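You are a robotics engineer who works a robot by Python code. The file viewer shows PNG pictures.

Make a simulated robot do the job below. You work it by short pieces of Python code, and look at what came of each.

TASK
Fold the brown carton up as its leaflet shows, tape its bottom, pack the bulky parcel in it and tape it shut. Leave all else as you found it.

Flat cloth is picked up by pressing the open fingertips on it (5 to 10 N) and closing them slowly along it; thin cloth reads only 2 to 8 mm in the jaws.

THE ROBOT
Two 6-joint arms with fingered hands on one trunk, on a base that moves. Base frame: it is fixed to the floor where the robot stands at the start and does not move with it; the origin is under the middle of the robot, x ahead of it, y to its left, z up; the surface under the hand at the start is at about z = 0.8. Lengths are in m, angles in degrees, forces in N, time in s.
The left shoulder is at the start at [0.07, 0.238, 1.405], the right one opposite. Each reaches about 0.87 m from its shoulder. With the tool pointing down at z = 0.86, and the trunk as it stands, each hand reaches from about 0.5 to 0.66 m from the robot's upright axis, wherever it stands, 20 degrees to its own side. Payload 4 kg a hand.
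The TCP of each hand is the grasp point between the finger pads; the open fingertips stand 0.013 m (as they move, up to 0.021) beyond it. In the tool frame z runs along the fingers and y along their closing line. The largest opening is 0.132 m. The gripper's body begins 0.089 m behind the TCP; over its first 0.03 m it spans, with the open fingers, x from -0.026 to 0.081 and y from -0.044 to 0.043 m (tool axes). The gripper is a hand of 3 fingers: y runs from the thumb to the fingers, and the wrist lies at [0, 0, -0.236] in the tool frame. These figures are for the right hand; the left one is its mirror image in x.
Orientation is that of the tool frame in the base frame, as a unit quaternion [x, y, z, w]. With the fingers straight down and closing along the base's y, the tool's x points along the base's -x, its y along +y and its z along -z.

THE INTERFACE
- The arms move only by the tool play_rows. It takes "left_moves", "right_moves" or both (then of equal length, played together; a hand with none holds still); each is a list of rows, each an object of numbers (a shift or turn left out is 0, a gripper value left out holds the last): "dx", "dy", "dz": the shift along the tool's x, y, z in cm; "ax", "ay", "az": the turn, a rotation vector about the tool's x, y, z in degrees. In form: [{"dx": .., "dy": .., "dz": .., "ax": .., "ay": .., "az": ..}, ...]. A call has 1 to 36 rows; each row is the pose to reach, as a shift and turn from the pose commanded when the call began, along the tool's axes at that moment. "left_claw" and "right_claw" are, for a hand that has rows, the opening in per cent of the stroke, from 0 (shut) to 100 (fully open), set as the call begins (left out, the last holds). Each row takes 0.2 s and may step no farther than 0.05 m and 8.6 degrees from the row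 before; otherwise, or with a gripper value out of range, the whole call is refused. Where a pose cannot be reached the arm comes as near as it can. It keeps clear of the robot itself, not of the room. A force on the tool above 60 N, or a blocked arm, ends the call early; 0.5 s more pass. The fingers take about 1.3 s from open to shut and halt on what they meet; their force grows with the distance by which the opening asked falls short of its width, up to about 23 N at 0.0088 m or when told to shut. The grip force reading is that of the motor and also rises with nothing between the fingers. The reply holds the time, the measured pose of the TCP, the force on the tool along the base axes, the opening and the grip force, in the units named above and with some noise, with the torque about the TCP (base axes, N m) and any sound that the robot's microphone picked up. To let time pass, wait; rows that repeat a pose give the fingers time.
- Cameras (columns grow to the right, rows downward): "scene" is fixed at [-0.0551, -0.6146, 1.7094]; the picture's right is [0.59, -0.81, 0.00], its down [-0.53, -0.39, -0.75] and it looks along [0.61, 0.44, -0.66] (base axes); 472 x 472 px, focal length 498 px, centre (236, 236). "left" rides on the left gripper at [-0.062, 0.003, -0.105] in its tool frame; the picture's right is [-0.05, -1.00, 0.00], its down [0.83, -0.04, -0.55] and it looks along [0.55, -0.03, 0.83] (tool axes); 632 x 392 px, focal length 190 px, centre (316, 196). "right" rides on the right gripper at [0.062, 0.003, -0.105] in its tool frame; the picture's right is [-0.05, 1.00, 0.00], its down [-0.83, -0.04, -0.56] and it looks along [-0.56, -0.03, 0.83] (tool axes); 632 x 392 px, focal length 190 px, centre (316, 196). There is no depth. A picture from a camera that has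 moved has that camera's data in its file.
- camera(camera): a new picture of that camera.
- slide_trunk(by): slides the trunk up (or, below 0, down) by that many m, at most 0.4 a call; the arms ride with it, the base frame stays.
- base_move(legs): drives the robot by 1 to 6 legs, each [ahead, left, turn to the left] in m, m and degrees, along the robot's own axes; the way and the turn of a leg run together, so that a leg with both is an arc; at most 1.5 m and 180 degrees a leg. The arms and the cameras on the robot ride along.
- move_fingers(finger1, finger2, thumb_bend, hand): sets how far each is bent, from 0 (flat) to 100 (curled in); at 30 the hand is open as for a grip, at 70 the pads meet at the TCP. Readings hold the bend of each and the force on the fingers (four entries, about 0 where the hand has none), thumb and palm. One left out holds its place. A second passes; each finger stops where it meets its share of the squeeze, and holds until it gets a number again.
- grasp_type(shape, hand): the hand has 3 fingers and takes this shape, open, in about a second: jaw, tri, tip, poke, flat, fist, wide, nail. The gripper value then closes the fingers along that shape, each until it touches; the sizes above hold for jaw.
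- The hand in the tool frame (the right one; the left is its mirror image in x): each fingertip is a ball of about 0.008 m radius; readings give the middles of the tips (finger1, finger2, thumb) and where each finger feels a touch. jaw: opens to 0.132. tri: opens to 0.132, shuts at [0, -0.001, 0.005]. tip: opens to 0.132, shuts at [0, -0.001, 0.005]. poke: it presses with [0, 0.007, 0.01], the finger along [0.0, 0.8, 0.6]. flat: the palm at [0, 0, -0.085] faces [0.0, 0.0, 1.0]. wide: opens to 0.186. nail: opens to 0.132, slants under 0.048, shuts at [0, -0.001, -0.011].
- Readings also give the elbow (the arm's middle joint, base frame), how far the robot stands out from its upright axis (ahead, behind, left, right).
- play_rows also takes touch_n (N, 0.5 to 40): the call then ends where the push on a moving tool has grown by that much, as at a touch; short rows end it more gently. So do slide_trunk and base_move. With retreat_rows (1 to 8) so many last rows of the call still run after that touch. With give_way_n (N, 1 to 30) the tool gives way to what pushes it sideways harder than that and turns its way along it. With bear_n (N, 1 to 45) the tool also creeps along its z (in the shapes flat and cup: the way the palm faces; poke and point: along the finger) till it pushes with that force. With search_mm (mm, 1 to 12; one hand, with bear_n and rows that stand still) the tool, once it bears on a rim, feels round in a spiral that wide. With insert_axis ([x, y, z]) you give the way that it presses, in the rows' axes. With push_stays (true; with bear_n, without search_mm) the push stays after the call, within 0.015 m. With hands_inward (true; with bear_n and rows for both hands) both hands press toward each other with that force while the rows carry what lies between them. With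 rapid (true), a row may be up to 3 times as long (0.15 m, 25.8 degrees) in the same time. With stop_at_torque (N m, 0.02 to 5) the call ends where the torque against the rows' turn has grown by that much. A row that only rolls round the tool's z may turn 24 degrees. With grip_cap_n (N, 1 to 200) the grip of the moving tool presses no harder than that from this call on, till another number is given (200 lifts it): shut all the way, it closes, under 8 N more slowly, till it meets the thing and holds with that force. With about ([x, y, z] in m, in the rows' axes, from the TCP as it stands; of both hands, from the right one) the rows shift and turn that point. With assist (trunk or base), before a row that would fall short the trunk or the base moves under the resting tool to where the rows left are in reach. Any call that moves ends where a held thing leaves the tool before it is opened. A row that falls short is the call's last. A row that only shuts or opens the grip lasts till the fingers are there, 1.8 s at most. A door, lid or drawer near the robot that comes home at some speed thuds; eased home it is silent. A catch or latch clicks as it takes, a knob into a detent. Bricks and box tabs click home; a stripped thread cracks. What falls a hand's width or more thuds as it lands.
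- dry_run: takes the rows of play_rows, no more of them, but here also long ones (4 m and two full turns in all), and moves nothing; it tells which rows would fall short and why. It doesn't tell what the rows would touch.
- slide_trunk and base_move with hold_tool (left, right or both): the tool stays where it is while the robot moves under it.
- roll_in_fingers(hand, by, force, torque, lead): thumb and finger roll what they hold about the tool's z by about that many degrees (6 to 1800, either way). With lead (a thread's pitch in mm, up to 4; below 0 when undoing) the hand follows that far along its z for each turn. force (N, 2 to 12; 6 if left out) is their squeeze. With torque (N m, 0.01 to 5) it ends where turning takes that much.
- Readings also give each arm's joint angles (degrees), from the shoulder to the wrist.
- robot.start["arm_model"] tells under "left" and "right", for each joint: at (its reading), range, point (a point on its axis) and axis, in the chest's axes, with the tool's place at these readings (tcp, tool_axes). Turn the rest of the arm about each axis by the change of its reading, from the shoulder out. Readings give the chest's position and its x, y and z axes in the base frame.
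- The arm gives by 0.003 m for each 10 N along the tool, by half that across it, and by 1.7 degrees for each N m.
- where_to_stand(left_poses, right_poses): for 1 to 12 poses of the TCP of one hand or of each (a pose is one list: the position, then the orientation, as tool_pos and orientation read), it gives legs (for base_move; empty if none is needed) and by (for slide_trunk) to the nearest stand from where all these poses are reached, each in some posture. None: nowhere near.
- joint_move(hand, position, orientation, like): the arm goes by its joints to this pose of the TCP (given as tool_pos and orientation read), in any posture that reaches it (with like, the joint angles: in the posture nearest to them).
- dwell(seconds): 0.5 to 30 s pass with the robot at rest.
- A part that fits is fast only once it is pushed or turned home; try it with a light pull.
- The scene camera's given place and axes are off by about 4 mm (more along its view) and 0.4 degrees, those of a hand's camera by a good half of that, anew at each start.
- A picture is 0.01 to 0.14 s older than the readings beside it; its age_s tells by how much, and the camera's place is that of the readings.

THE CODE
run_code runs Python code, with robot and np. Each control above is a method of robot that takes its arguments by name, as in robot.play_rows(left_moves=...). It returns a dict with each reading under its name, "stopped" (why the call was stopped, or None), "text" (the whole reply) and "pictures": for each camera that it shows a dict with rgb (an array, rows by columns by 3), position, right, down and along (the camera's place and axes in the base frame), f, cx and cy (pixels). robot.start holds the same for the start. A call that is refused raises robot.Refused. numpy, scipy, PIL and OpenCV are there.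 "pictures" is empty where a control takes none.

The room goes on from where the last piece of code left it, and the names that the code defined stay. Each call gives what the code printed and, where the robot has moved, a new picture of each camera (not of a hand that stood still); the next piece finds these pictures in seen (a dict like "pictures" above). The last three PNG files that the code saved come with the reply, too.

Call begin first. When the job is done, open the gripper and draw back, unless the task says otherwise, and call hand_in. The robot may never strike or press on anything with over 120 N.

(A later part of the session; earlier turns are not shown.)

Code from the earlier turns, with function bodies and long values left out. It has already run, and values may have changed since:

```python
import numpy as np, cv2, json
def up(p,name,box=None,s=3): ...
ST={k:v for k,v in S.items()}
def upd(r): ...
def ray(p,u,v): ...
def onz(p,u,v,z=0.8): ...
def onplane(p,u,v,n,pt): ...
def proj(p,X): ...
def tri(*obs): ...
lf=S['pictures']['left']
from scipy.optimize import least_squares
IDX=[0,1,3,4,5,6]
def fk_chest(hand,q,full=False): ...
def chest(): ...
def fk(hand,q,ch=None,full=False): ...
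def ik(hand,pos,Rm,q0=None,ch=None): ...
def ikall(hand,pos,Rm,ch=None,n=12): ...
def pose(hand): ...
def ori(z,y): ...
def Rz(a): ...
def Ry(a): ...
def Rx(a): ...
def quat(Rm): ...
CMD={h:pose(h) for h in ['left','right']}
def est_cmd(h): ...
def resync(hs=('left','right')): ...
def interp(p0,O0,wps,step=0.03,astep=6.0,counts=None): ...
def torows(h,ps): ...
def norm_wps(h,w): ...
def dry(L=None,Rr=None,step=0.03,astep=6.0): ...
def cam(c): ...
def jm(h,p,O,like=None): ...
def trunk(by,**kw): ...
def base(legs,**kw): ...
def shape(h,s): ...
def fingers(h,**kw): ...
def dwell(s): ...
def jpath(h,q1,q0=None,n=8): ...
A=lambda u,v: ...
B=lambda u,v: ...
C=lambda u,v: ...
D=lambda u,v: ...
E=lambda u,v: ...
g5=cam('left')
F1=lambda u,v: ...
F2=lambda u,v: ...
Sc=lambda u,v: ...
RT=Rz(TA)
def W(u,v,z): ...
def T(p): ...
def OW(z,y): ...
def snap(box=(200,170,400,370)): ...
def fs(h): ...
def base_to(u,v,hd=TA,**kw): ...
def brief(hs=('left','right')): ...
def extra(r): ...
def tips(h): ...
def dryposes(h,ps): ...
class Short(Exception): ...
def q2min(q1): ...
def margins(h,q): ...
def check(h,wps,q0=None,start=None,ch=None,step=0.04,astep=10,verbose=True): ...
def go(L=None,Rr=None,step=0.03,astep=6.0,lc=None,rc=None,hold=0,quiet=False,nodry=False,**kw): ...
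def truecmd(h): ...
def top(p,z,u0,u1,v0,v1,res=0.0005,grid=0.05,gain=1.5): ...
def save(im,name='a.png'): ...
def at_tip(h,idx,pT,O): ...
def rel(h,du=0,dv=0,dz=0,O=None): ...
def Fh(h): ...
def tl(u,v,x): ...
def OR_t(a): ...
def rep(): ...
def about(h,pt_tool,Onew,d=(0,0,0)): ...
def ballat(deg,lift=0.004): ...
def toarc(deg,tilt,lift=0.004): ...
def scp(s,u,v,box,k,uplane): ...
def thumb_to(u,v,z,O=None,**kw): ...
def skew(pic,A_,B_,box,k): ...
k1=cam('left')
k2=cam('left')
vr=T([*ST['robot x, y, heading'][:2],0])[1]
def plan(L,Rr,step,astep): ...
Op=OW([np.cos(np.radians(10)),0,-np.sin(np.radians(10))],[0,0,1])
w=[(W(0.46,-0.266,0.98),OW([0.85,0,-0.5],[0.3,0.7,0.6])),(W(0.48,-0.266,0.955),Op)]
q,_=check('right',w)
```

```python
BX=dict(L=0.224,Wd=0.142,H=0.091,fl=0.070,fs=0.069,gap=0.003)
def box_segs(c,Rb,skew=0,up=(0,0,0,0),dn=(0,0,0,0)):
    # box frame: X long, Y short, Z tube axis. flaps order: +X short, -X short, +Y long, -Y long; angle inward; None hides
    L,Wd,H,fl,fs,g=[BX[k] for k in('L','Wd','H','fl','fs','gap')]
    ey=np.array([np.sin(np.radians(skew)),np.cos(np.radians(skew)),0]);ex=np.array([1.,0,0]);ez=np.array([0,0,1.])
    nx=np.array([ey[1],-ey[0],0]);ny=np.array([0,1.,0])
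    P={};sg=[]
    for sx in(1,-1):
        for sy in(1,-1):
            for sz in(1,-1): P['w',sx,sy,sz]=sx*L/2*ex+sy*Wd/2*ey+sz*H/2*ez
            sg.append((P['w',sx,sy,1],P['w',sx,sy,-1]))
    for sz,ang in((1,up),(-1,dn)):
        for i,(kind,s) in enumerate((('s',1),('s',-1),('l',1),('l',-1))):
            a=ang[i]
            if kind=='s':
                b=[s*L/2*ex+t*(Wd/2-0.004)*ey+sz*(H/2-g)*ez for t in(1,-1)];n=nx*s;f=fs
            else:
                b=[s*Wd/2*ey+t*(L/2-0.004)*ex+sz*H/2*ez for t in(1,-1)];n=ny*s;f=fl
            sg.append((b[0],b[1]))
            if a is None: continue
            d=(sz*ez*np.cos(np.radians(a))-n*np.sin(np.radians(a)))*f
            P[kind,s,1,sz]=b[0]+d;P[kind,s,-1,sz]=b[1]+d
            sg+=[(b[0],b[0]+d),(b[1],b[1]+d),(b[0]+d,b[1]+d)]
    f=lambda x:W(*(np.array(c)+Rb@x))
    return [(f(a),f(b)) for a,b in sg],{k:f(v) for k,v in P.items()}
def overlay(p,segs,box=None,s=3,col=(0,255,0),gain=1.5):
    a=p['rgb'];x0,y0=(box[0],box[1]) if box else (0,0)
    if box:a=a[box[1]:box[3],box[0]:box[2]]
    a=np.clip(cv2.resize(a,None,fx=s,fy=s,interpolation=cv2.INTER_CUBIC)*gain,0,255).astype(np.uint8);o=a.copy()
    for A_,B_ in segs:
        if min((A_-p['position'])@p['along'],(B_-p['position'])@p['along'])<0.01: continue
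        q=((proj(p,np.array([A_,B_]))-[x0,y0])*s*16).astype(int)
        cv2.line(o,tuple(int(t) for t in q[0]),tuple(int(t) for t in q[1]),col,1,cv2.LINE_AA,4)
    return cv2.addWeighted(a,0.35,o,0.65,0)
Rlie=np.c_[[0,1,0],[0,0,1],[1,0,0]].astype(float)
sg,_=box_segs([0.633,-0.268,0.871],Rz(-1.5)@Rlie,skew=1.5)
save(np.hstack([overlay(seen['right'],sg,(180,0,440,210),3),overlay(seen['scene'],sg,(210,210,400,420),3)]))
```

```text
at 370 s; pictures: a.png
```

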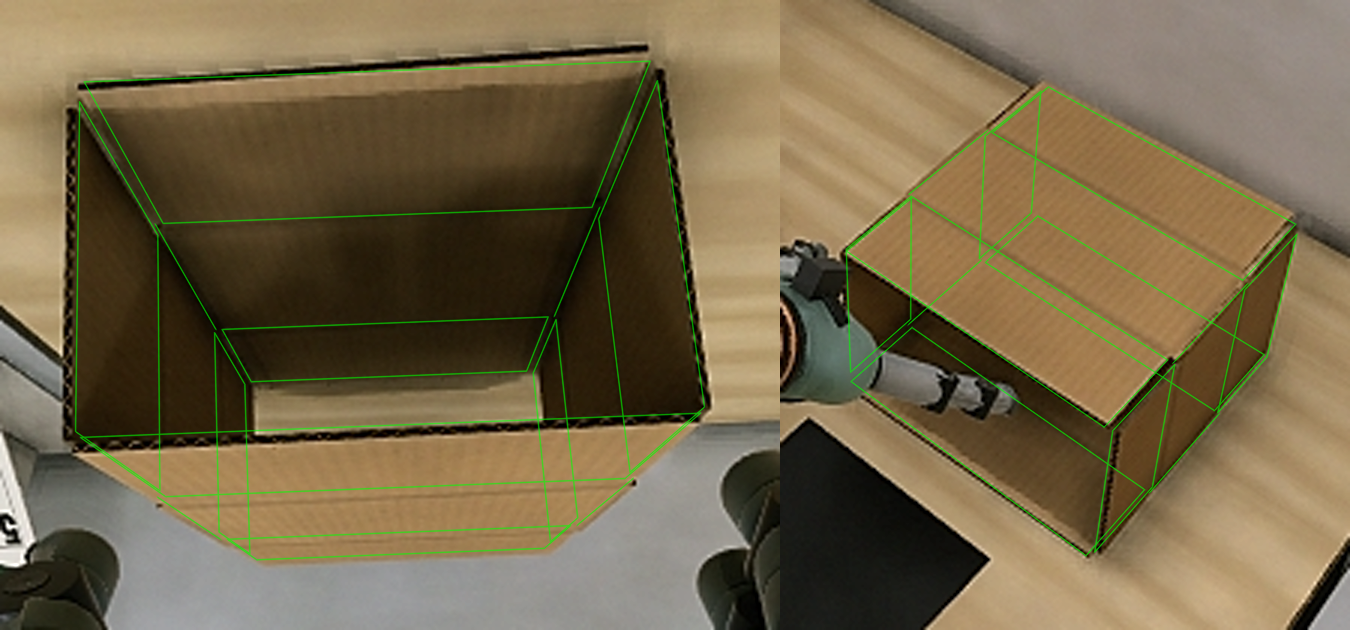

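```python
pr=seen['right'];ps=seen['scene'];plf=seen['left']
Rp=lambda u,v:(pr,180+u/3,v/3)
Sp=lambda u,v:(ps,210+(u-780)/3,210+v/3)
obs=[(('l',-1,-1,-1),Rp(79,84)),(('l',-1,1,-1),Rp(648,44)),(('l',1,-1,-1),Rp(75,453)),(('l',1,1,-1),Rp(703,420)),
 (('s',-1,-1,-1),Rp(66,110)),(('s',-1,1,-1),Rp(63,438)),(('s',1,-1,-1),Rp(665,70)),(('s',1,1,-1),Rp(712,405)),
 (('l',1,1,1),Sp(1046,84)),(('l',1,-1,1),Sp(1295,215)),(('l',1,1,-1),Sp(848,252)),(('l',1,-1,-1),Sp(1110,424)),
 (('l',1,-1,1),Rp(258,563)),(('l',1,1,1),Rp(548,551)),(('w',-1,1,-1),Rp(157,506)),(('w',1,1,-1),Rp(636,482)),(('l',-1,-1,-1),Sp(1088,558))]
def res(x):
    BX.update(L=x[4],Wd=x[5],H=x[6],fl=x[7],fs=x[7]-0.001)
    _,P=box_segs([x[0],x[1],0.8+x[5]/2],Rz(x[2])@Rlie,skew=x[3])
    return np.concatenate([proj(p,P[k])-[u,v] for k,(p,u,v) in obs])
f=least_squares(res,[0.633,-0.268,-1,1,0.224,0.142,0.091,0.07],x_scale=[.01,.01,1,1,.01,.01,.01,.01]);print(f.x,np.abs(f.fun).round(1))
```

```text
[ 0.6329 -0.2675 -0.068   1.3902  0.2265  0.1453  0.0884  0.0729] [1.  0.2 1.2 1.5 1.5 1.9 0.3 1.3 2.  1.8 1.1 1.2 1.9 0.6 1.2 1.5 1.1 0.8 0.5 0.3 1.7 0.  0.1 0.6 0.9 0.5 0.9 0.2 0.2 0.1 0.  0.4 0.9 0.2]
at 370 s; pictures: none, as the robot has not moved
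```

```python
BX.update(L=0.2265,Wd=0.1453,H=0.0884,fl=0.0729,fs=0.072)
go(Rr=[(W(0.46,-0.266,0.98),OW([0.85,0,-0.5],[0.3,0.7,0.6])),(W(0.48,-0.2675,0.950),Op)],rc=40);dwell(1);fs('right')
go(Rr=[(W(0.51,-0.2675,0.946),Op),(W(0.5885,-0.2675,0.9448),Op)],step=0.005,touch_n=2);print(tips('right'))
```

```text
R T [ 0.48   -0.2668  0.9486] z [ 0.99  0.   -0.17] y [ 0.17 -0.    0.99] F [0.1 0.  0. ] M [ 0.   -0.01 -0.05] gap 0.0519 gf 0.0 q [-25   1 116  -2 -11   2]
right jaw tips [[0.0122, 0.0337, 0.005], [-0.0115, 0.0338, 0.0049], [0.0003, -0.0349, 0.0036]] bend [54.0, 55.0, 54.0] ff [0.1, 0.0, 0.1, 0.1, 0.0, 0.1] gap 0.0519
R T [ 0.5873 -0.2669  0.943 ] z [ 0.99  0.   -0.17] y [0.17 0.   0.99] F [-0.   0.1 -0.2] M [ 0.02  0.01 -0.01] gap 0.0519 gf 0.0 q [ -6   1 100   0 -14   1]
[[ 0.5979 -0.2547  0.9754]
 [ 0.5979 -0.2784  0.9755]
 [ 0.5849 -0.2666  0.908 ]]
at 380 s; pictures: scene, right
```

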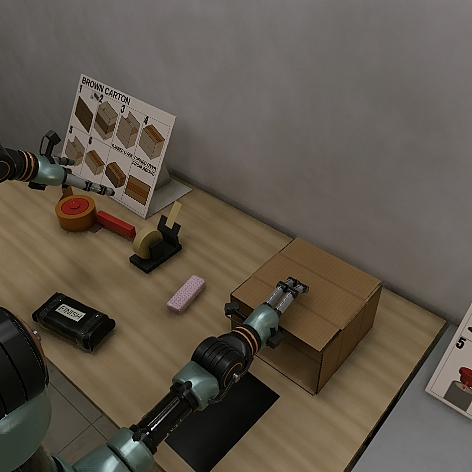

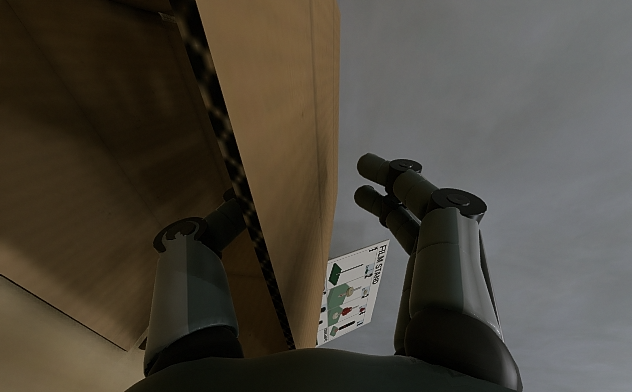

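```python
go(Rr=rel('right',0.005,0,0.0015),step=0.003,touch_n=2,quiet=True)
go(Rr=(None,None),rc=0,hold=6);dwell(0.5);fs('right');brief(['right']);print(tips('right'))
go(Rr=rel('right',0,0,0.04),step=0.006,hold=3);fs('right')
```

```text
R T [ 0.5916 -0.267   0.9454] z [ 0.99  0.   -0.17] y [0.17 0.   0.99] F [1.2 0.3 0.8] M [ 0.02 -0.06  0.02] gap 0.0014 gf 22.8 q [ -5   1  99   0 -14   1]
right jaw tips [[0.0124, 0.0071, 0.0041], [-0.012, 0.0073, 0.005], [-0.0001, -0.0084, 0.0034]] bend [70.0, 70.0, 71.0] ff [10.6, 10.9, 0.0, 0.0, 21.1, 0.1] gap 0.0014
R T [ 0.5916 -0.267   0.9454] z [ 0.99  0.   -0.17] y [0.17 0.   0.99] F [-0.3 -0.7  1.1] M [-0.   -0.1   0.03] gap 0.0014 gf 23.0 q [ -5   1  99   0 -14   1]
[[ 0.5968 -0.2545  0.9517]
 [ 0.5978 -0.2789  0.9518]
 [ 0.5936 -0.2671  0.9365]]
R T [ 0.593  -0.2674  0.9876] z [ 0.99  0.   -0.17] y [0.17 0.   0.99] F [ 0.1  0.3 -0.7] M [ 0.   -0.03  0.  ] gap 0.0014 gf 23.2 q [ -4   1 106   0 -21   1]
right jaw tips [[0.0124, 0.0076, 0.0049], [-0.0114, 0.0082, 0.005], [-0.0004, -0.0071, 0.0027]] bend [70.0, 70.0, 71.0] ff [10.1, 10.4, 0.0, 0.0, 21.4, 0.1] gap 0.0014
at 386 s; pictures: scene, right
```

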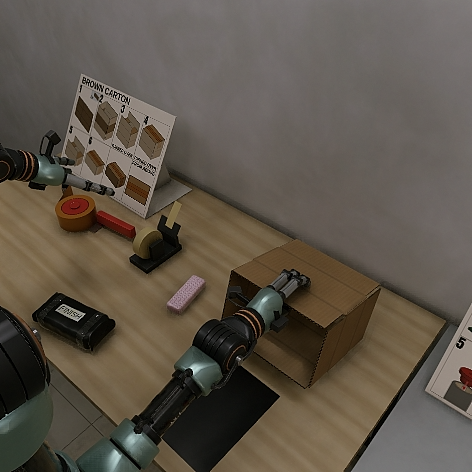

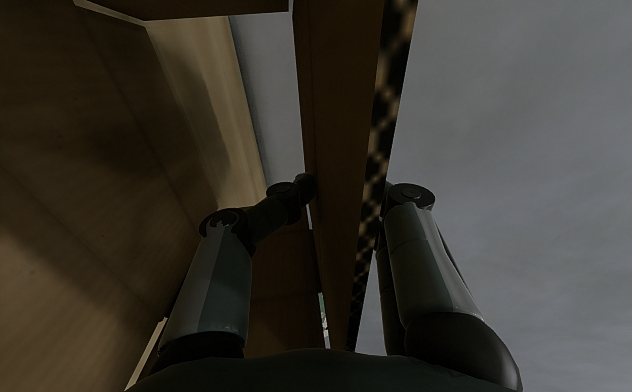

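```python
def Opit(a): return OW([np.cos(np.radians(a)),0,-np.sin(np.radians(a))],[np.sin(np.radians(a)),0,np.cos(np.radians(a))])
go(Rr=[(W(0.595,-0.265,1.03),Opit(12)),(W(0.61,-0.26,1.05),Opit(45))],step=0.01,astep=3)
trunk(0.13,hold_tool='right')
base_to(0.07,-0.02,hold_tool='right')
w=[(W(0.66,-0.25,1.04),Opit(70)),(W(0.668,-0.25,1.01),Opit(92))]
check('right',w)
```

```text
R T [ 0.6108 -0.2599  1.0505] z [ 0.71 -0.   -0.71] y [ 0.71 -0.    0.71] F [ 0.5 -0.4 -0.3] M [-0.02 -0.01 -0.02] gap 0.0011 gf 23.5 q [ 22  -1 110  -1 -87   0]
L T [0.4857 0.2508 1.1889] z [ 0.8   0.01 -0.6 ] y [-0.    1.    0.01] F [-0.4 -0.4  0.6] M [0.01 0.   0.01] gap 0.1316 gf 0.0 q [ -3  21 138  11 -80 105]
R T [ 0.6095 -0.259   1.0487] z [ 0.71 -0.   -0.71] y [ 0.71 -0.    0.71] F [ 0.1 -0.9 -0.8] M [ 0.02 -0.02  0.  ] gap 0.0011 gf 22.8 q [ 12  -1  99  -1 -65   0]
[-0.03, -0.0256, 1.4436]
L T [0.5882 0.2595 1.1888] z [ 0.8   0.01 -0.6 ] y [-0.  1.  0.] F [-0.4  0.4  0.3] M [0.02 0.01 0.02] gap 0.1316 gf 0.0 q [ -3  21 138  11 -80 105]
R T [ 0.6078 -0.2591  1.0506] z [ 0.71 -0.   -0.71] y [ 0.71 -0.    0.71] F [ 0.5 -0.7 -1.2] M [ 0.02 -0.03  0.  ] gap 0.0014 gf 23.1 q [ -6   1 119   0 -68   1]
[0.0684, -0.0229, -5.2]
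base T [ 0.0701 -0.0169  0.    ]
right end q [  38.   -0.   64.   -0. -104.    0.] err 0.00 jump 12 min|q6| 79 {'body': 9, 'q6': 11}
at 395 s; pictures: scene, right, left
```

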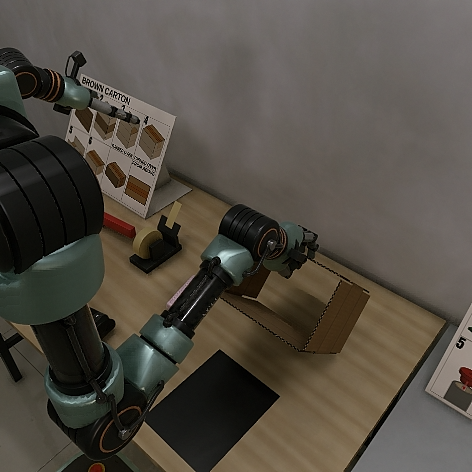

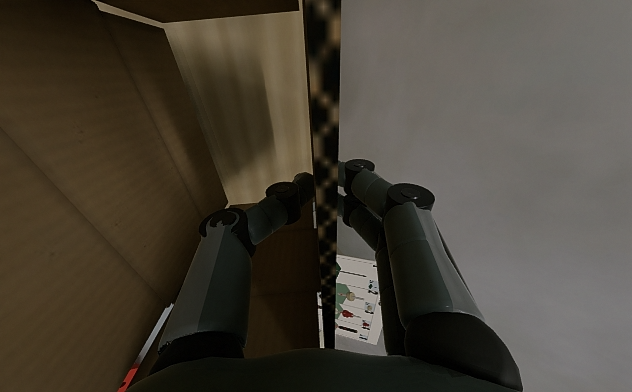

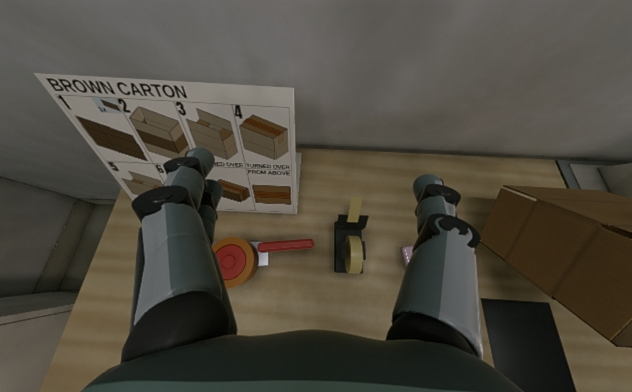

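```python
go(Rr=[(W(0.66,-0.25,1.04),Opit(70)),(W(0.672,-0.25,1.0),Opit(95))],step=0.01,astep=3,hold=3)
s=cam('scene');l=cam('left')
RV=np.c_[[0,1,0],[-1,0,0],[0,0,1]].astype(float)
sg,_=box_segs([0.672-0.071,-0.25,1.0-0.04],RV)
save(np.hstack([overlay(s,sg,(200,180,400,400),3),overlay(l,sg,(432,140,632,360),3)]))
```

```text
R T [ 0.6727 -0.2515  0.9979] z [-0.08  0.   -1.  ] y [ 1.   -0.   -0.08] F [-0.2  0.4 -0.5] M [-0.02 -0.04  0.06] gap 0.0013 gf 23.1 q [  41    0   57    0 -103    0]
at 400 s; pictures: scene, right, a.png
```

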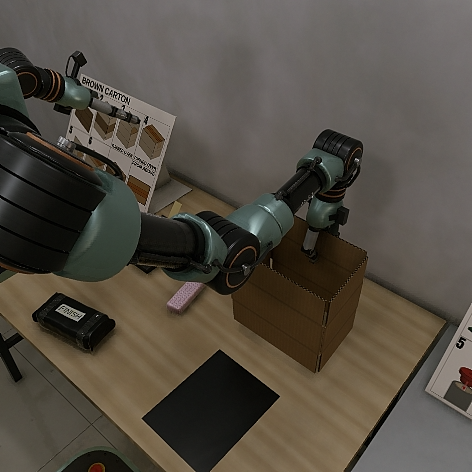

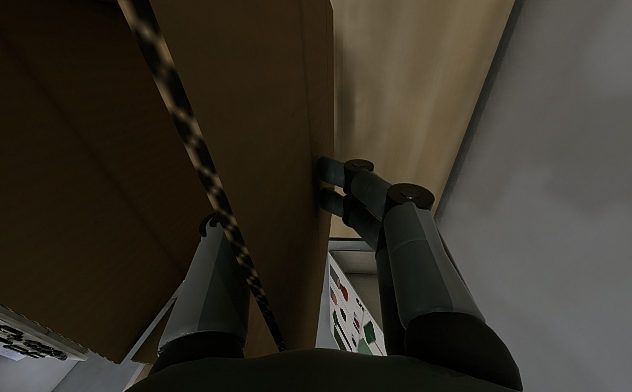

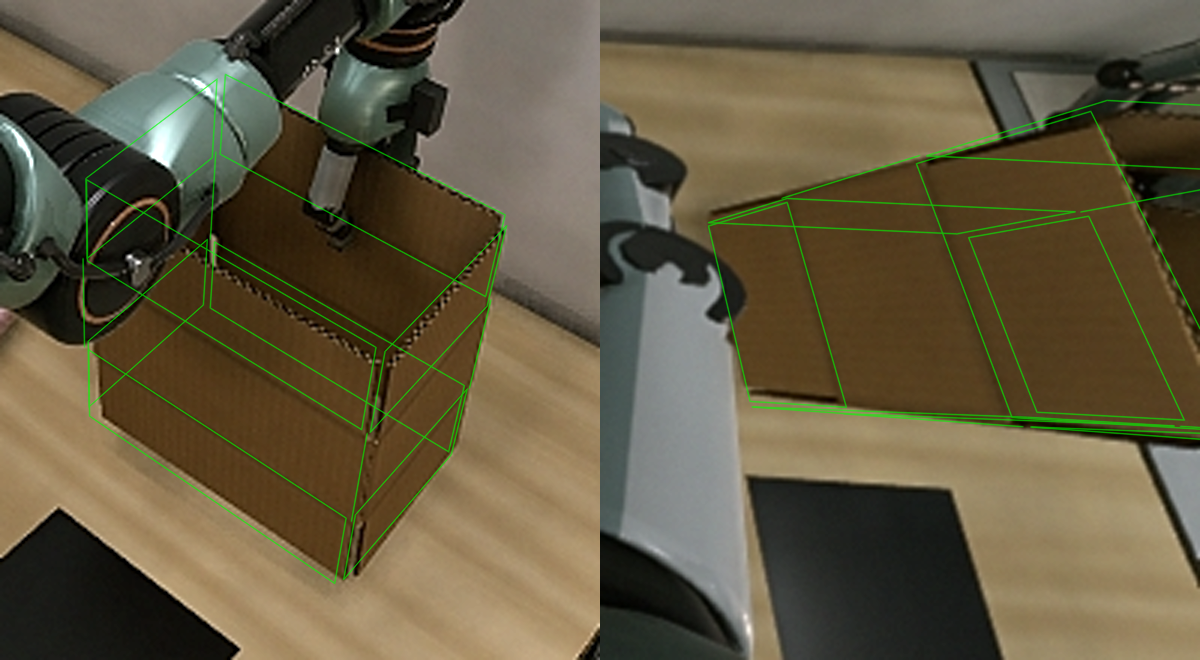

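```python
go(Rr=(W(0.668,-0.25,0.972),Opit(95)),step=0.008,quiet=True)
go(Rr=(W(0.668,-0.25,0.950),Opit(93)),step=0.002,touch_n=2);dwell(0.5);brief(['right'])
go(Rr=(None,None),rc=35,hold=6,quiet=True);dwell(0.5);fs('right')
go(Rr=[(W(0.668,-0.25,1.0),Opit(88)),(W(0.668,-0.25,1.065),Opit(82))],step=0.01,touch_n=3)
go(Rr=(W(0.60,-0.25,1.10),OW([0.35,0,-1],[0,1,0])),rc=100)
```

```text
>> stopped in row 11 (right hand): the force on the tool changed by as much as was asked; the commanded pose now lies on the row's line, as far along as the tool got
STOPPED: stopped in row 11 (right hand): the force on the tool changed by as much as was asked; the commanded pose now lies on the row's line, as far along as the tool got
R T [ 0.6691 -0.2507  0.9538] z [-0.07  0.   -1.  ] y [ 1.   -0.   -0.07] F [-0.6 -1.1  0.6] M [0.02 0.   0.01] gap 0.0003 gf 22.6 q [ 39   0  53   0 -95   0]
R T [ 0.6689 -0.2508  0.9538] z [-0.07  0.   -1.  ] y [ 1.   -0.   -0.07] F [-0.6  0.1  0.4] M [-0.01 -0.   -0.02] gap 0.0003 gf 23.2 q [ 39   0  53   0 -95   0]
right jaw tips [[0.012, 0.0313, 0.0052], [-0.0117, 0.0305, 0.0055], [-0.0003, -0.0322, 0.0043]] bend [56.0, 56.0, 56.0] ff [0.0, 0.0, 0.0, 0.0, 0.1, 0.1] gap 0.0457
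R T [ 0.6648 -0.2485  1.0647] z [ 0.14  0.   -0.99] y [0.99 0.01 0.14] F [-0.1  0.2  0. ] M [-0.03 -0.   -0.01] gap 0.0459 gf 0.0 q [  31   -1   85   -1 -108    0]
R T [ 0.5982 -0.2501  1.0987] z [ 0.34  0.   -0.94] y [-0.  1.  0.] F [ 0.2  0.1 -1.2] M [-0.    0.02 -0.02] gap 0.1319 gf 0.0 q [  15   -1  114   -1 -110  -91]
at 416 s; pictures: scene, right
```

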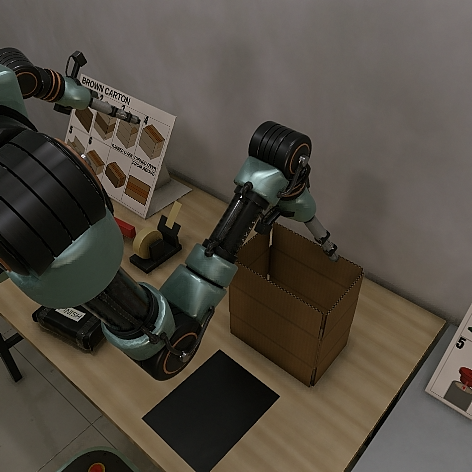

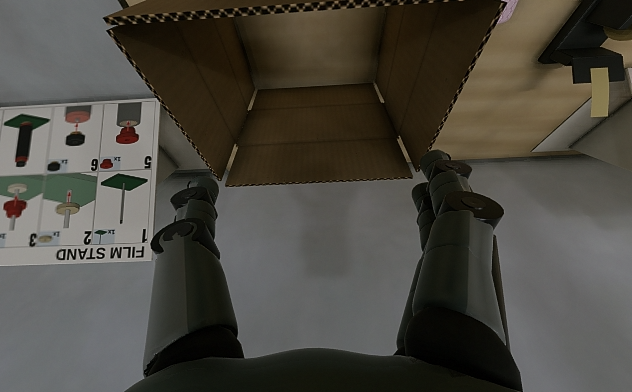

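```python
go(Rr=(W(0.55,-0.26,1.14),OW([0.5,0,-0.86],[0,1,0])),quiet=True)
t1=cam('right')
go(Rr=(W(0.55,-0.24,1.20),OW([0.75,0.1,-0.66],[0,1,0])),quiet=True)
base_to(0.02,-0.25)
go(L=(W(0.58,-0.17,1.16),OW([0.65,-0.4,-0.65],[0.4,1,0])),Rr=(W(0.53,-0.42,1.14),OW([0.55,0.3,-0.8],[0,1,0])))
t2=cam('left')
save(np.hstack([top(t1,1.033,0.48,0.72,-0.40,-0.10),top(t2,1.033,0.48,0.72,-0.40,-0.10)]))
```

```text
Traceback (most recent call last):
  File "code64", line 4, in <module>
    go(Rr=(W(0.55,-0.24,1.20),OW([0.75,0.1,-0.66],[0,1,0])),quiet=True)
    ~~^^^^^^^^^^^^^^^^^^^^^^^^^^^^^^^^^^^^^^^^^^^^^^^^^^^^^^^^^^^^^^^^^
  File "code24", line 22, in go
    if 'fall short' in t: raise Short('%d rows: '%len(idx)+' | '.join(l for l in t.split('\n') if 'fall short' in l))
                          ^^^^^^^^^^^^^^^^^^^^^^^^^^^^^^^^^^^^^^^^^^^^^^^^^^^^^^^^^^^^^^^^^^^^^^^^^^^^^^^^^^^^^^^^^^^
Short: 4 rows: right hand would fall short: row 4 (row 4: joint 3 at its end (1 is at the shoulder); short by 0.011 m and 3.0 degrees; the last pose is in reach with the trunk moved by 0.05 m; with assist the robot looks for a place from which the rows are in reach)
at 417 s; pictures: scene, right
```

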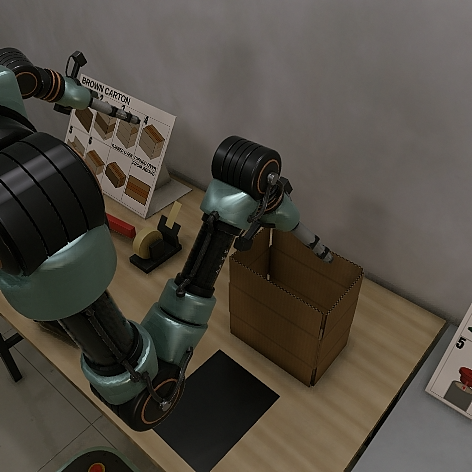

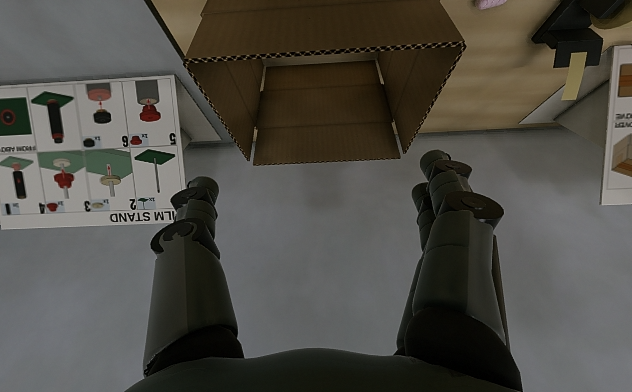

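```python
print(T(ST['left_elbow']),T(ST['right_elbow']))
base_to(0.02,-0.25)
go(L=(W(0.58,-0.17,1.16),OW([0.65,-0.4,-0.65],[0.4,1,0])),Rr=(W(0.53,-0.42,1.14),OW([0.55,0.3,-0.8],[0,1,0])))
t2=cam('left')
save(np.hstack([top(t1,1.033,0.48,0.72,-0.40,-0.10),top(t2,1.033,0.48,0.72,-0.40,-0.10)]))
```

```text
[0.1547 0.3321 1.1409] [ 0.1921 -0.275   1.1281]
  >> stops so far: 1
  >> stopped in leg 1: the robot was blocked (the scanner: something stands in the base's way); the commanded pose is now the measured one
STOPPED: stopped in leg 1: the robot was blocked (the scanner: something stands in the base's way); the commanded pose is now the measured one
L T [0.5462 0.0477 1.1876] z [ 0.8   0.01 -0.6 ] y [-0.01  1.    0.  ] F [0.1 0.1 0.2] M [-0.02  0.02 -0.04] gap 0.1316 gf 0.0 q [ -3  21 138  11 -80 105]
R T [ 0.5082 -0.4691  1.1392] z [ 0.51  0.   -0.86] y [-0.  1.  0.] F [-0.6 -0.7 -1.1] M [-0.01 -0.03  0.01] gap 0.1319 gf 0.1 q [   4    3  134    3 -108  -88]
[0.0126, -0.231, -4.7]
base T [ 0.0327 -0.229   0.    ]
Traceback (most recent call last):
  File "code65", line 4, in <module>
    go(L=(W(0.58,-0.17,1.16),OW([0.65,-0.4,-0.65],[0.4,1,0])),Rr=(W(0.53,-0.42,1.14),OW([0.55,0.3,-0.8],[0,1,0])))
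    ~~^^^^^^^^^^^^^^^^^^^^^^^^^^^^^^^^^^^^^^^^^^^^^^^^^^^^^^^^^^^^^^^^^^^^^^^^^^^^^^^^^^^^^^^^^^^^^^^^^^^^^^^^^^^^
  File "code24", line 22, in go
    if 'fall short' in t: raise Short('%d rows: '%len(idx)+' | '.join(l for l in t.split('\n') if 'fall short' in l))
                          ^^^^^^^^^^^^^^^^^^^^^^^^^^^^^^^^^^^^^^^^^^^^^^^^^^^^^^^^^^^^^^^^^^^^^^^^^^^^^^^^^^^^^^^^^^^
Short: 8 rows: left hand would fall short: row 5, 6, 7, 8 (row 5: the arm would meet the robot's body; short by 0.025 m and 3.0 degrees; no clear posture reaches the last pose from here; it does with the base -0.071 m ahead and -0.071 to the left; it does with the tool turned by [-9.0, 4.0, -11.0] degrees about the base axes; with assist the robot looks for a place from which the rows are in reach)
at 423 s; pictures: scene, right, left
```

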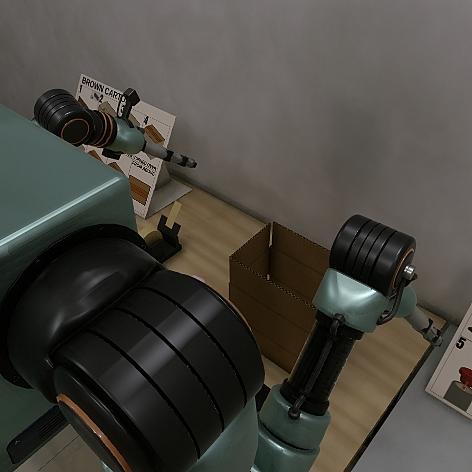

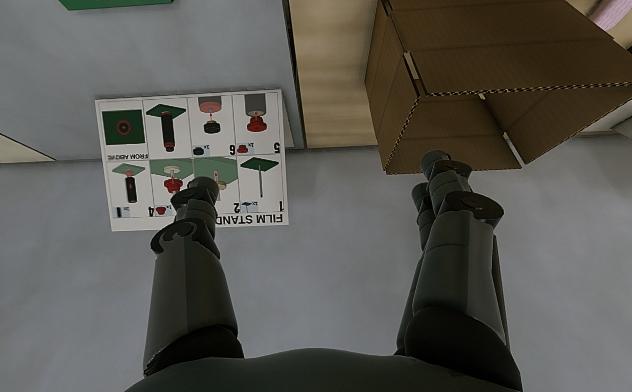

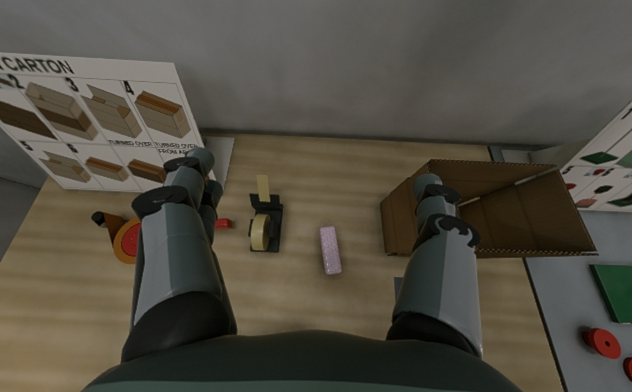

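```python
resync()
go(L=(W(0.60,-0.12,1.16),OW([0.65,-0.55,-0.55],[0.6,0.8,0])))
t2=cam('left')
save(np.hstack([top(t1,1.033,0.48,0.72,-0.40,-0.10),top(t2,1.033,0.48,0.72,-0.40,-0.10)]))
```

```text
>> stops so far: 1
L T [ 0.6008 -0.1187  1.1621] z [ 0.64 -0.55 -0.54] y [ 0.64  0.77 -0.03] F [-0.3  0.2  0. ] M [-0.03  0.02  0.02] gap 0.1316 gf 0.1 q [  8   0 117  34 -78  59]
at 425 s; pictures: scene, left, a.png
```

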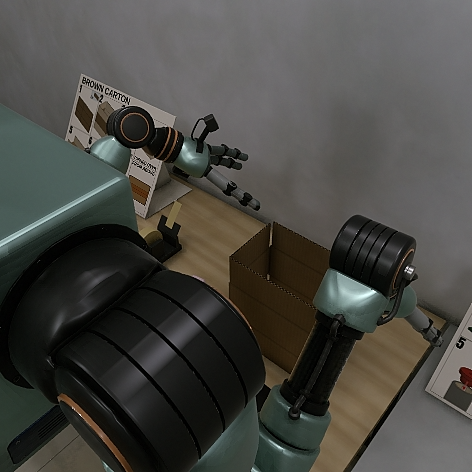

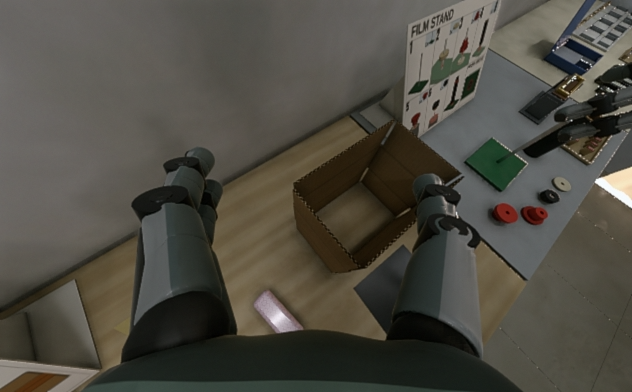

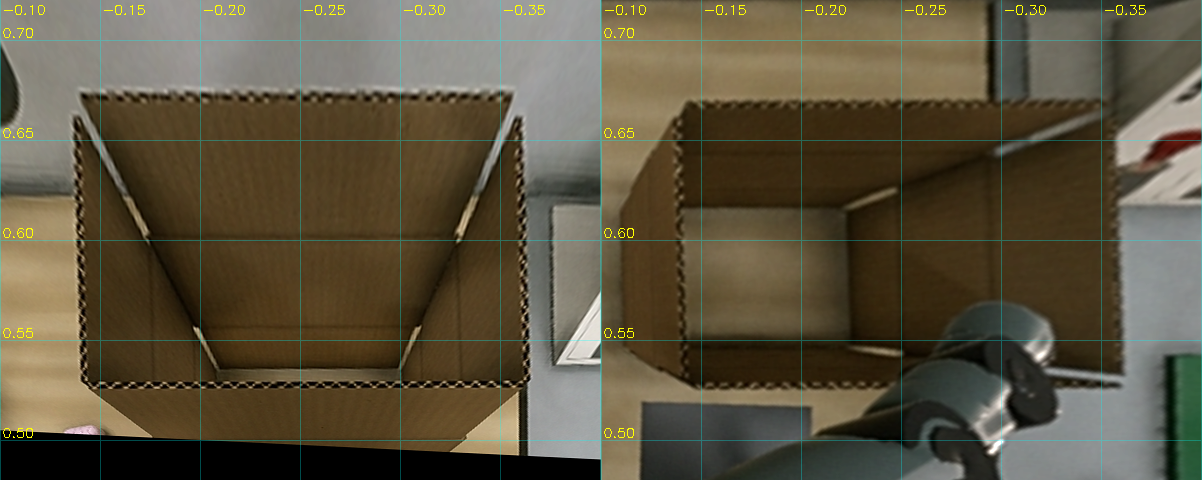

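```python
def OL_t(a,f=0.0): return OW([f,-np.sin(np.radians(a)),-np.cos(np.radians(a))],[0,1,-0.001])
TIP=np.array([0,0,0.004])
def shortpose(side,phi,tilt,uc,vc,zc,r=0.060,off=0.0095):
    # side +1 left, -1 right
    f=np.radians(phi);half=BX['L']/2-0.0015
    v=vc+side*(half-r*np.sin(f)+off*np.cos(f));z=zc+r*np.cos(f)+off*np.sin(f)
    O=OL_t(tilt) if side>0 else OR_t(tilt)
    return (W(uc,v,z)-O@TIP,O)
uc,vc,zc=0.598,-0.2505,0.958
def tl_(phi): return np.interp(phi,[0,60,110],[42,38,28])
for side,h in((1,'left'),(-1,'right')):
    w=[shortpose(side,0,42,uc,vc,zc+0.07,off=0.04)]+[shortpose(side,p,tl_(p),uc,vc,zc) for p in(0,30,60,90,110)]
    check(h,w)
go(L=shortpose(1,0,42,uc,vc,zc+0.07,off=0.04),Rr=shortpose(-1,0,42,uc,vc,zc+0.07,off=0.04),lc=0,rc=0);dwell(2);fs('left');fs('right')
go(L=shortpose(1,0,42,uc,vc,zc,off=0.02),Rr=shortpose(-1,0,42,uc,vc,zc,off=0.02),step=0.015)
```

```text
left end q [ 31. -11.  59.  18. -87.  95.] err 0.00 jump 9 min|q6| 84 {'body': 1, 'q6': 9}
right end q [ 29.  -5.  62.  23. -90. -87.] err 0.00 jump 14 min|q6| 90 {'body': 6, 'q6': 5}
  >> stops so far: 1
L T [ 0.5988 -0.0942  1.0923] z [ 0.   -0.67 -0.74] y [-0.    0.74 -0.67] F [-0.7 -0.7 -0.6] M [ 0.02 -0.01 -0.02] gap 0.0519 gf 0.0 q [  31    7   79   51 -106  102]
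R T [ 0.5973 -0.4056  1.0919] z [-0.    0.67 -0.74] y [-0.01  0.74  0.67] F [-0.8  0.4  0. ] M [-0.04 -0.02 -0.04] gap 0.0413 gf 0.0 q [  31   14   78   56 -106  -80]
  >> stops so far: 1
left jaw tips [[-0.0124, 0.0024, 0.005], [0.012, 0.004, 0.005], [0.0006, -0.0049, 0.0029]] bend [72.0, 72.0, 71.0] ff [0.0, 0.0, 0.0, 0.0, 0.1, 0.1] gap 0.0
right jaw tips [[0.0123, 0.0013, 0.0039], [-0.012, 0.0017, 0.0041], [-0.0002, -0.0041, 0.002]] bend [73.0, 73.0, 71.0] ff [0.0, 0.1, 0.1, 0.1, 0.0, 0.0] gap 0.0001
  >> stops so far: 1
L T [ 0.5986 -0.1132  1.0217] z [ 0.   -0.67 -0.74] y [-0.    0.74 -0.67] F [-0.1  0.5  1. ] M [ 0.02 -0.01 -0.01] gap 0.0 gf 23.3 q [ 29   4  71  46 -98  95]
R T [ 0.5984 -0.3857  1.0192] z [-0.    0.67 -0.74] y [-0.01  0.74  0.67] F [ 1.8  0.4 -0.2] M [-0.    0.01  0.  ] gap 0.0001 gf 23.4 q [ 29  10  69  51 -98 -87]
at 433 s; pictures: scene, right, left
```

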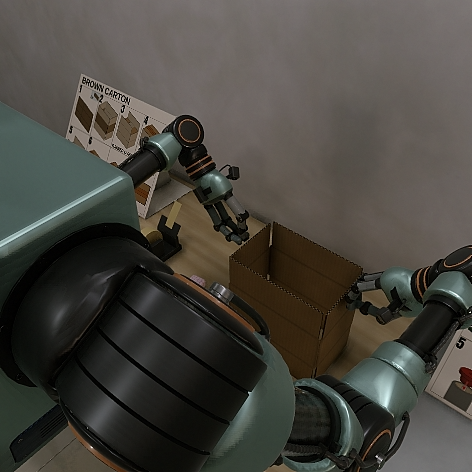

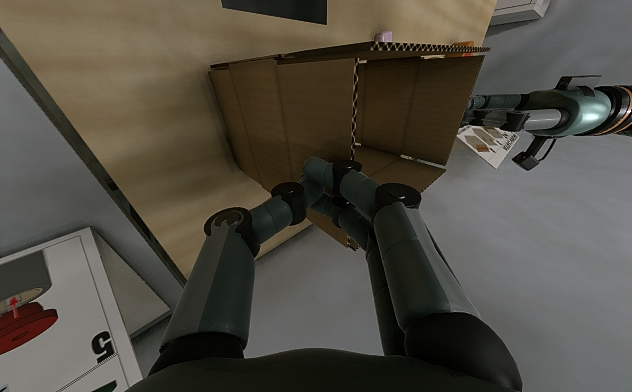

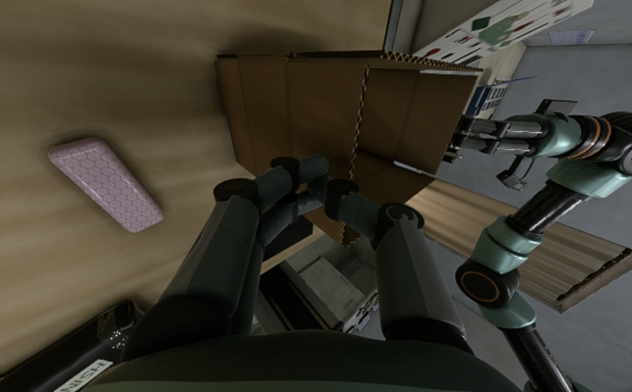

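```python
def extra(r):
    known=('t:','left_','right_','trunk travel','robot x','stands out','chest ','stops so far')
    for l in r['text'].split('\n'):
        if l.strip() and not l.startswith(known) and 'joints allow a turn' not in l: print('  >>',l.replace('; the commanded pose now lies on the row\'s line, as far along as the tool got',''))
def brief(hs=('left','right')):
    for h in hs:
        p,O=pose(h);O=RT.T@O
        print(h[0].upper(),'T',T(p),'z',O[:,2].round(2),'y',O[:,1].round(2),'F',T(ST[h+'_contact_force']).round(1),'M',T(ST[h+'_moment']).round(2),'gap',ST[h+'_finger_gap'],'gf',ST[h+'_grasp_force'],'q',np.round(ST[h+'_joint angles']).astype(int)[IDX])
def FF(h): return np.array(ST[h+'_finger forces'])[[0,1,4,5]]
def foldshort(phis,**kw):
    for p in phis:
        go(L=shortpose(1,p,tl_(p),uc,vc,zc),Rr=shortpose(-1,p,tl_(p),uc,vc,zc),step=0.004,hold=3,quiet=True)
        print(p,Fh('left').round(1),Fh('right').round(1),FF('left'),FF('right'))
        if max(np.linalg.norm(Fh('left')),np.linalg.norm(Fh('right')))>9: break
foldshort([0,10,20,30,40,50,60])
```

```text
0 [ 0.1  0.4 -0.7] [-0.7 -0.6  0. ] [0.1 0.  0.  0. ] [0. 0. 0. 0.]
10 [0.2 1.2 0. ] [-0.2 -2.5 -1. ] [0.1 0.  0.  0.1] [0.  0.  0.  0.1]
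20 [ 0.2  2.8 -0.4] [-0.9 -2.9 -0.2] [0.1 0.  0.1 0.1] [0.  0.  0.1 0. ]
30 [-0.   2.4  1.5] [-0.1 -4.1  1.8] [0.  0.  0.1 0. ] [0. 0. 0. 0.]
40 [-0.1  3.3  1.2] [-0.1 -3.5  2. ] [0.  0.1 0.1 0. ] [0.  0.  0.  0.1]
50 [0.8 2.7 2.6] [-0.7 -3.8  0.9] [0.  0.  0.1 0.1] [0.  0.1 0.1 0. ]
60 [0.9 1.8 2.3] [-0.6 -3.   1.2] [0. 0. 0. 0.] [0.  0.  0.1 0. ]
at 443 s; pictures: scene, right, left
```

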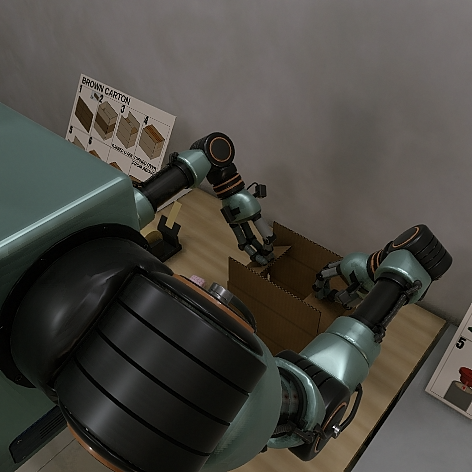

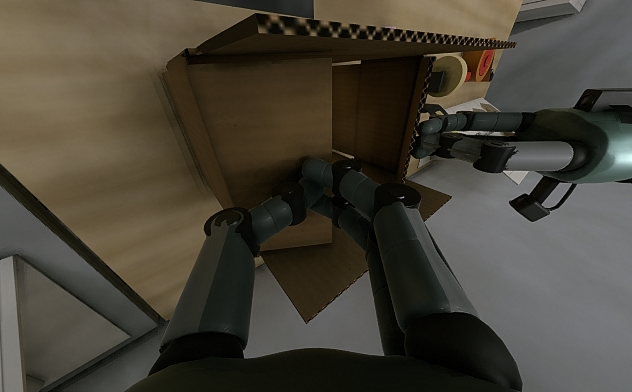

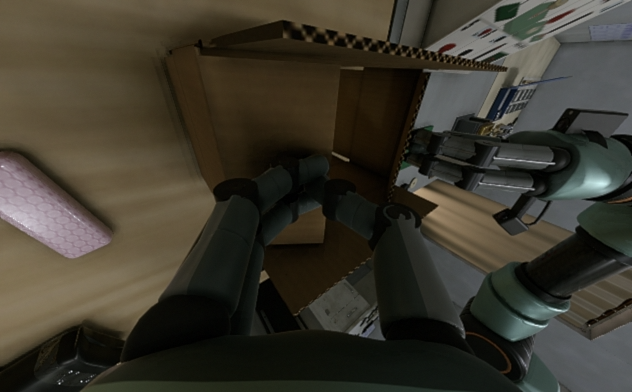

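```python
foldshort([70,80,90,98,105])
a1=cam('right')
foldshort([90,75,60,45])
a2=cam('right');a3=cam('left')
up(np.vstack([a1['rgb'][:300,100:560],a2['rgb'][:300,100:560]]),'a.png',s=2)
```

```text
70 [-1.5  1.5  2. ] [ 1.6 -1.4  2.1] [0.  0.  0.1 0. ] [0.  0.1 0.  0. ]
80 [-0.1 -0.6  3.1] [-0.7 -2.1  2.1] [0.1 0.  0.  0. ] [0.1 0.  0.  0. ]
90 [-0.2  2.2  2.5] [-0.6 -0.4  1.4] [0.1 0.  0.  0. ] [0.  0.1 0.1 0. ]
98 [0.8 0.4 3.7] [ 0.4 -0.4  3.2] [1.1 2.9 0.  0. ] [0.  0.1 0.  0.1]
105 [1.  0.2 4.1] [-0.2 -0.1  2.3] [0.9 3.4 0.  0. ] [0.1 0.  0.1 0. ]
90 [0.7 0.5 2.1] [-0.8  0.5  1.8] [0.  0.  0.  0.1] [0.  0.  0.  0.1]
75 [-0.3 -0.4  0.7] [ 0.2  0.  -0.1] [0.  0.  0.  0.1] [0.1 0.  0.  0. ]
60 [-0.   0.1  0.1] [-0.1 -0.4  1. ] [0. 0. 0. 0.] [0. 0. 0. 0.]
45 [ 0.3  0.1 -0.3] [ 0.6 -1.1 -0.2] [0.  0.  0.  0.1] [0.  0.1 0.  0.1]
at 460 s; pictures: scene, right, left, a.png
```

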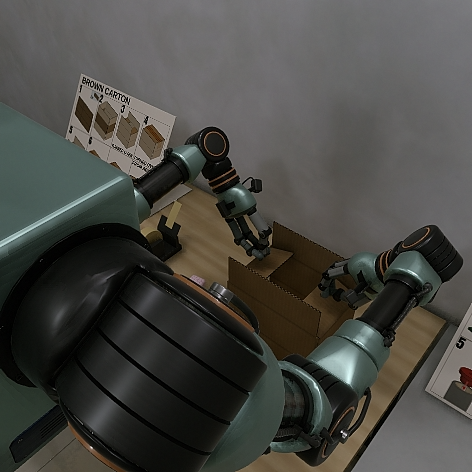

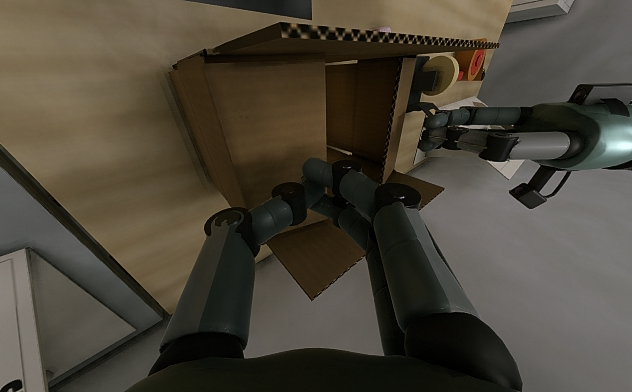

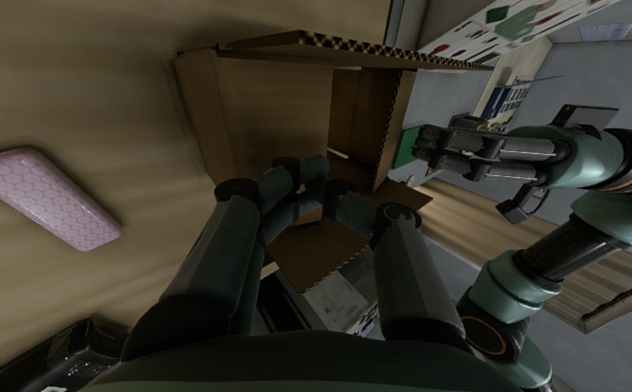

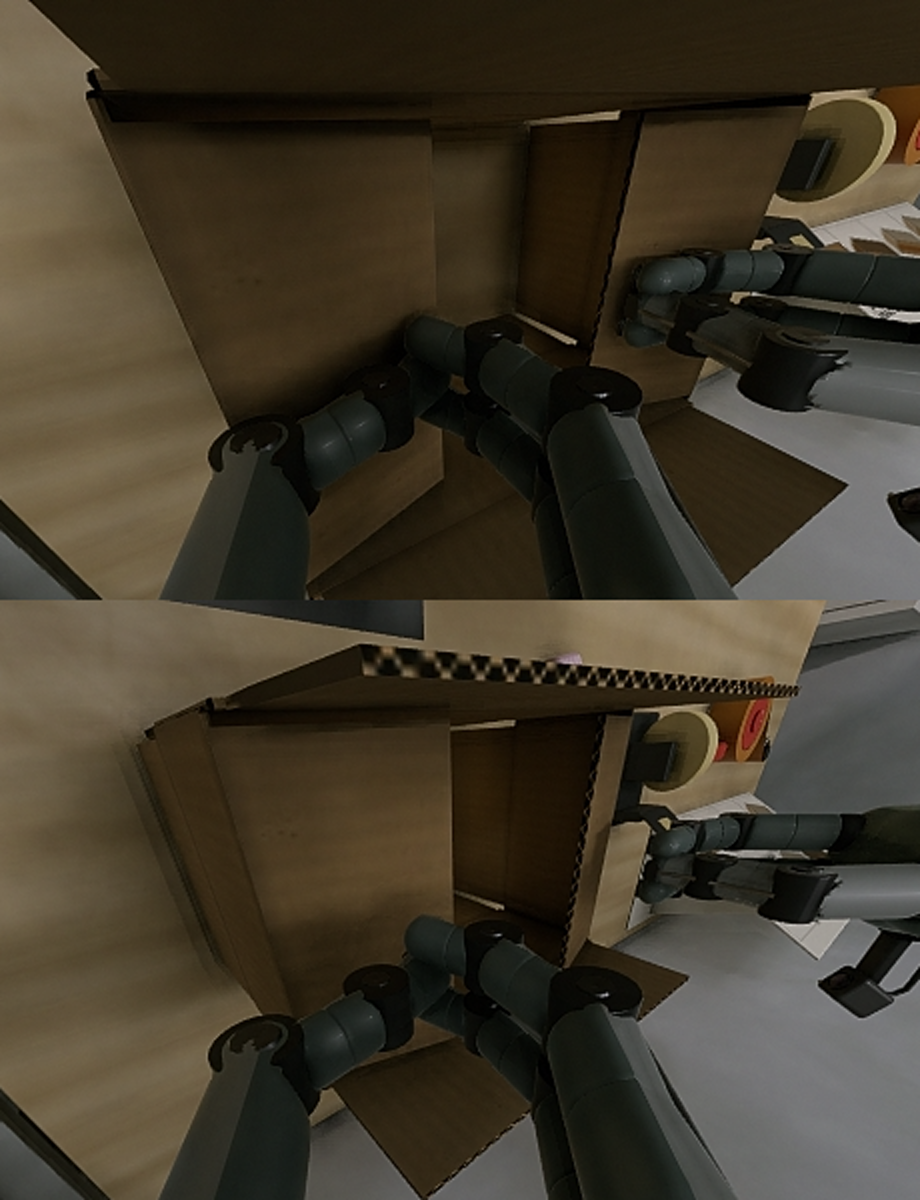

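```python
sg,_=box_segs([uc,vc,0.9171],RV,skew=1.3,up=(73,73,0,0))
save(np.hstack([overlay(a2,sg,(150,0,520,320),2),overlay(a3,sg,(150,0,520,320),2)]),'a.png')
def Oside(side,tilt): return OW([0,-side*np.sin(np.radians(tilt)),-np.cos(np.radians(tilt))],[1,0,0])
def shortpose2(side,phi,tilt,r=0.060,off=0.0095):
    f=np.radians(phi);half=BX['L']/2-0.0015
    v=vc+side*(half-r*np.sin(f)+off*np.cos(f));z=zc+r*np.cos(f)+off*np.sin(f)
    O=Oside(side,tilt);return (W(uc,v,z)-O@np.array([0.012*side,0,0.004]),O)
wl=[shortpose(1,20,38,uc,vc,zc+0.02,off=0.03),shortpose2(1,40,36,off=0.035)];wr=[shortpose(-1,20,38,uc,vc,zc+0.02,off=0.03),shortpose2(-1,40,36,off=0.035)]
check('left',wl+[shortpose2(1,p,34) for p in (70,100,122)]);check('right',wr+[shortpose2(-1,p,34) for p in (70,100,122)])
go(L=wl,Rr=wr)
for p in [60,80,95,105,114,121]:
    go(L=shortpose2(1,p,34),Rr=shortpose2(-1,p,34),step=0.004,hold=3,quiet=True)
    print(p,Fh('left').round(1),Fh('right').round(1))
    if max(np.linalg.norm(Fh('left')),np.linalg.norm(Fh('right')))>8: break
a1=cam('right');up(a1,'b.png',s=2)
```

```text
left end q [ 30.  -9.  57.  26. -85.   2.] err 0.00 jump 9 min|q6| 85 {'body': 2, 'q6': 12}
right end q [ 29.  -4.  59.  31. -88.   1.] err 0.00 jump 9 min|q6| 88 {'body': 7, 'q6': 12}
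L T [ 0.5989 -0.1556  1.0394] z [-0.   -0.59 -0.81] y [ 1. -0.  0.] F [-0.1  0.5 -0.8] M [ 0.01 -0.04  0.  ] gap 0.0 gf 23.2 q [  30   -4   75   33 -101    9]
R T [ 0.5977 -0.343   1.0369] z [-0.    0.59 -0.81] y [1. 0. 0.] F [ 0.6 -0.4 -0.5] M [0.05 0.04 0.  ] gap 0.0001 gf 22.8 q [  29    2   76   39 -102    8]
60 [-0.4 -0.2 -0.5] [-0.6  0.6 -0.9]
80 [-0.4  0.1  0.5] [ 0.3 -0.6  0.3]
95 [0.1 0.1 1.4] [ 0.  -0.1  2.2]
105 [-0.8 -0.5  2.5] [-0.1 -0.5  1.6]
114 [-0.4 -0.6  2.2] [-0.2  0.7  2.3]
121 [-0.1 -1.6  1.7] [-0.3  0.5  1.8]
at 477 s; pictures: scene, right, left, a.png, b.png
```

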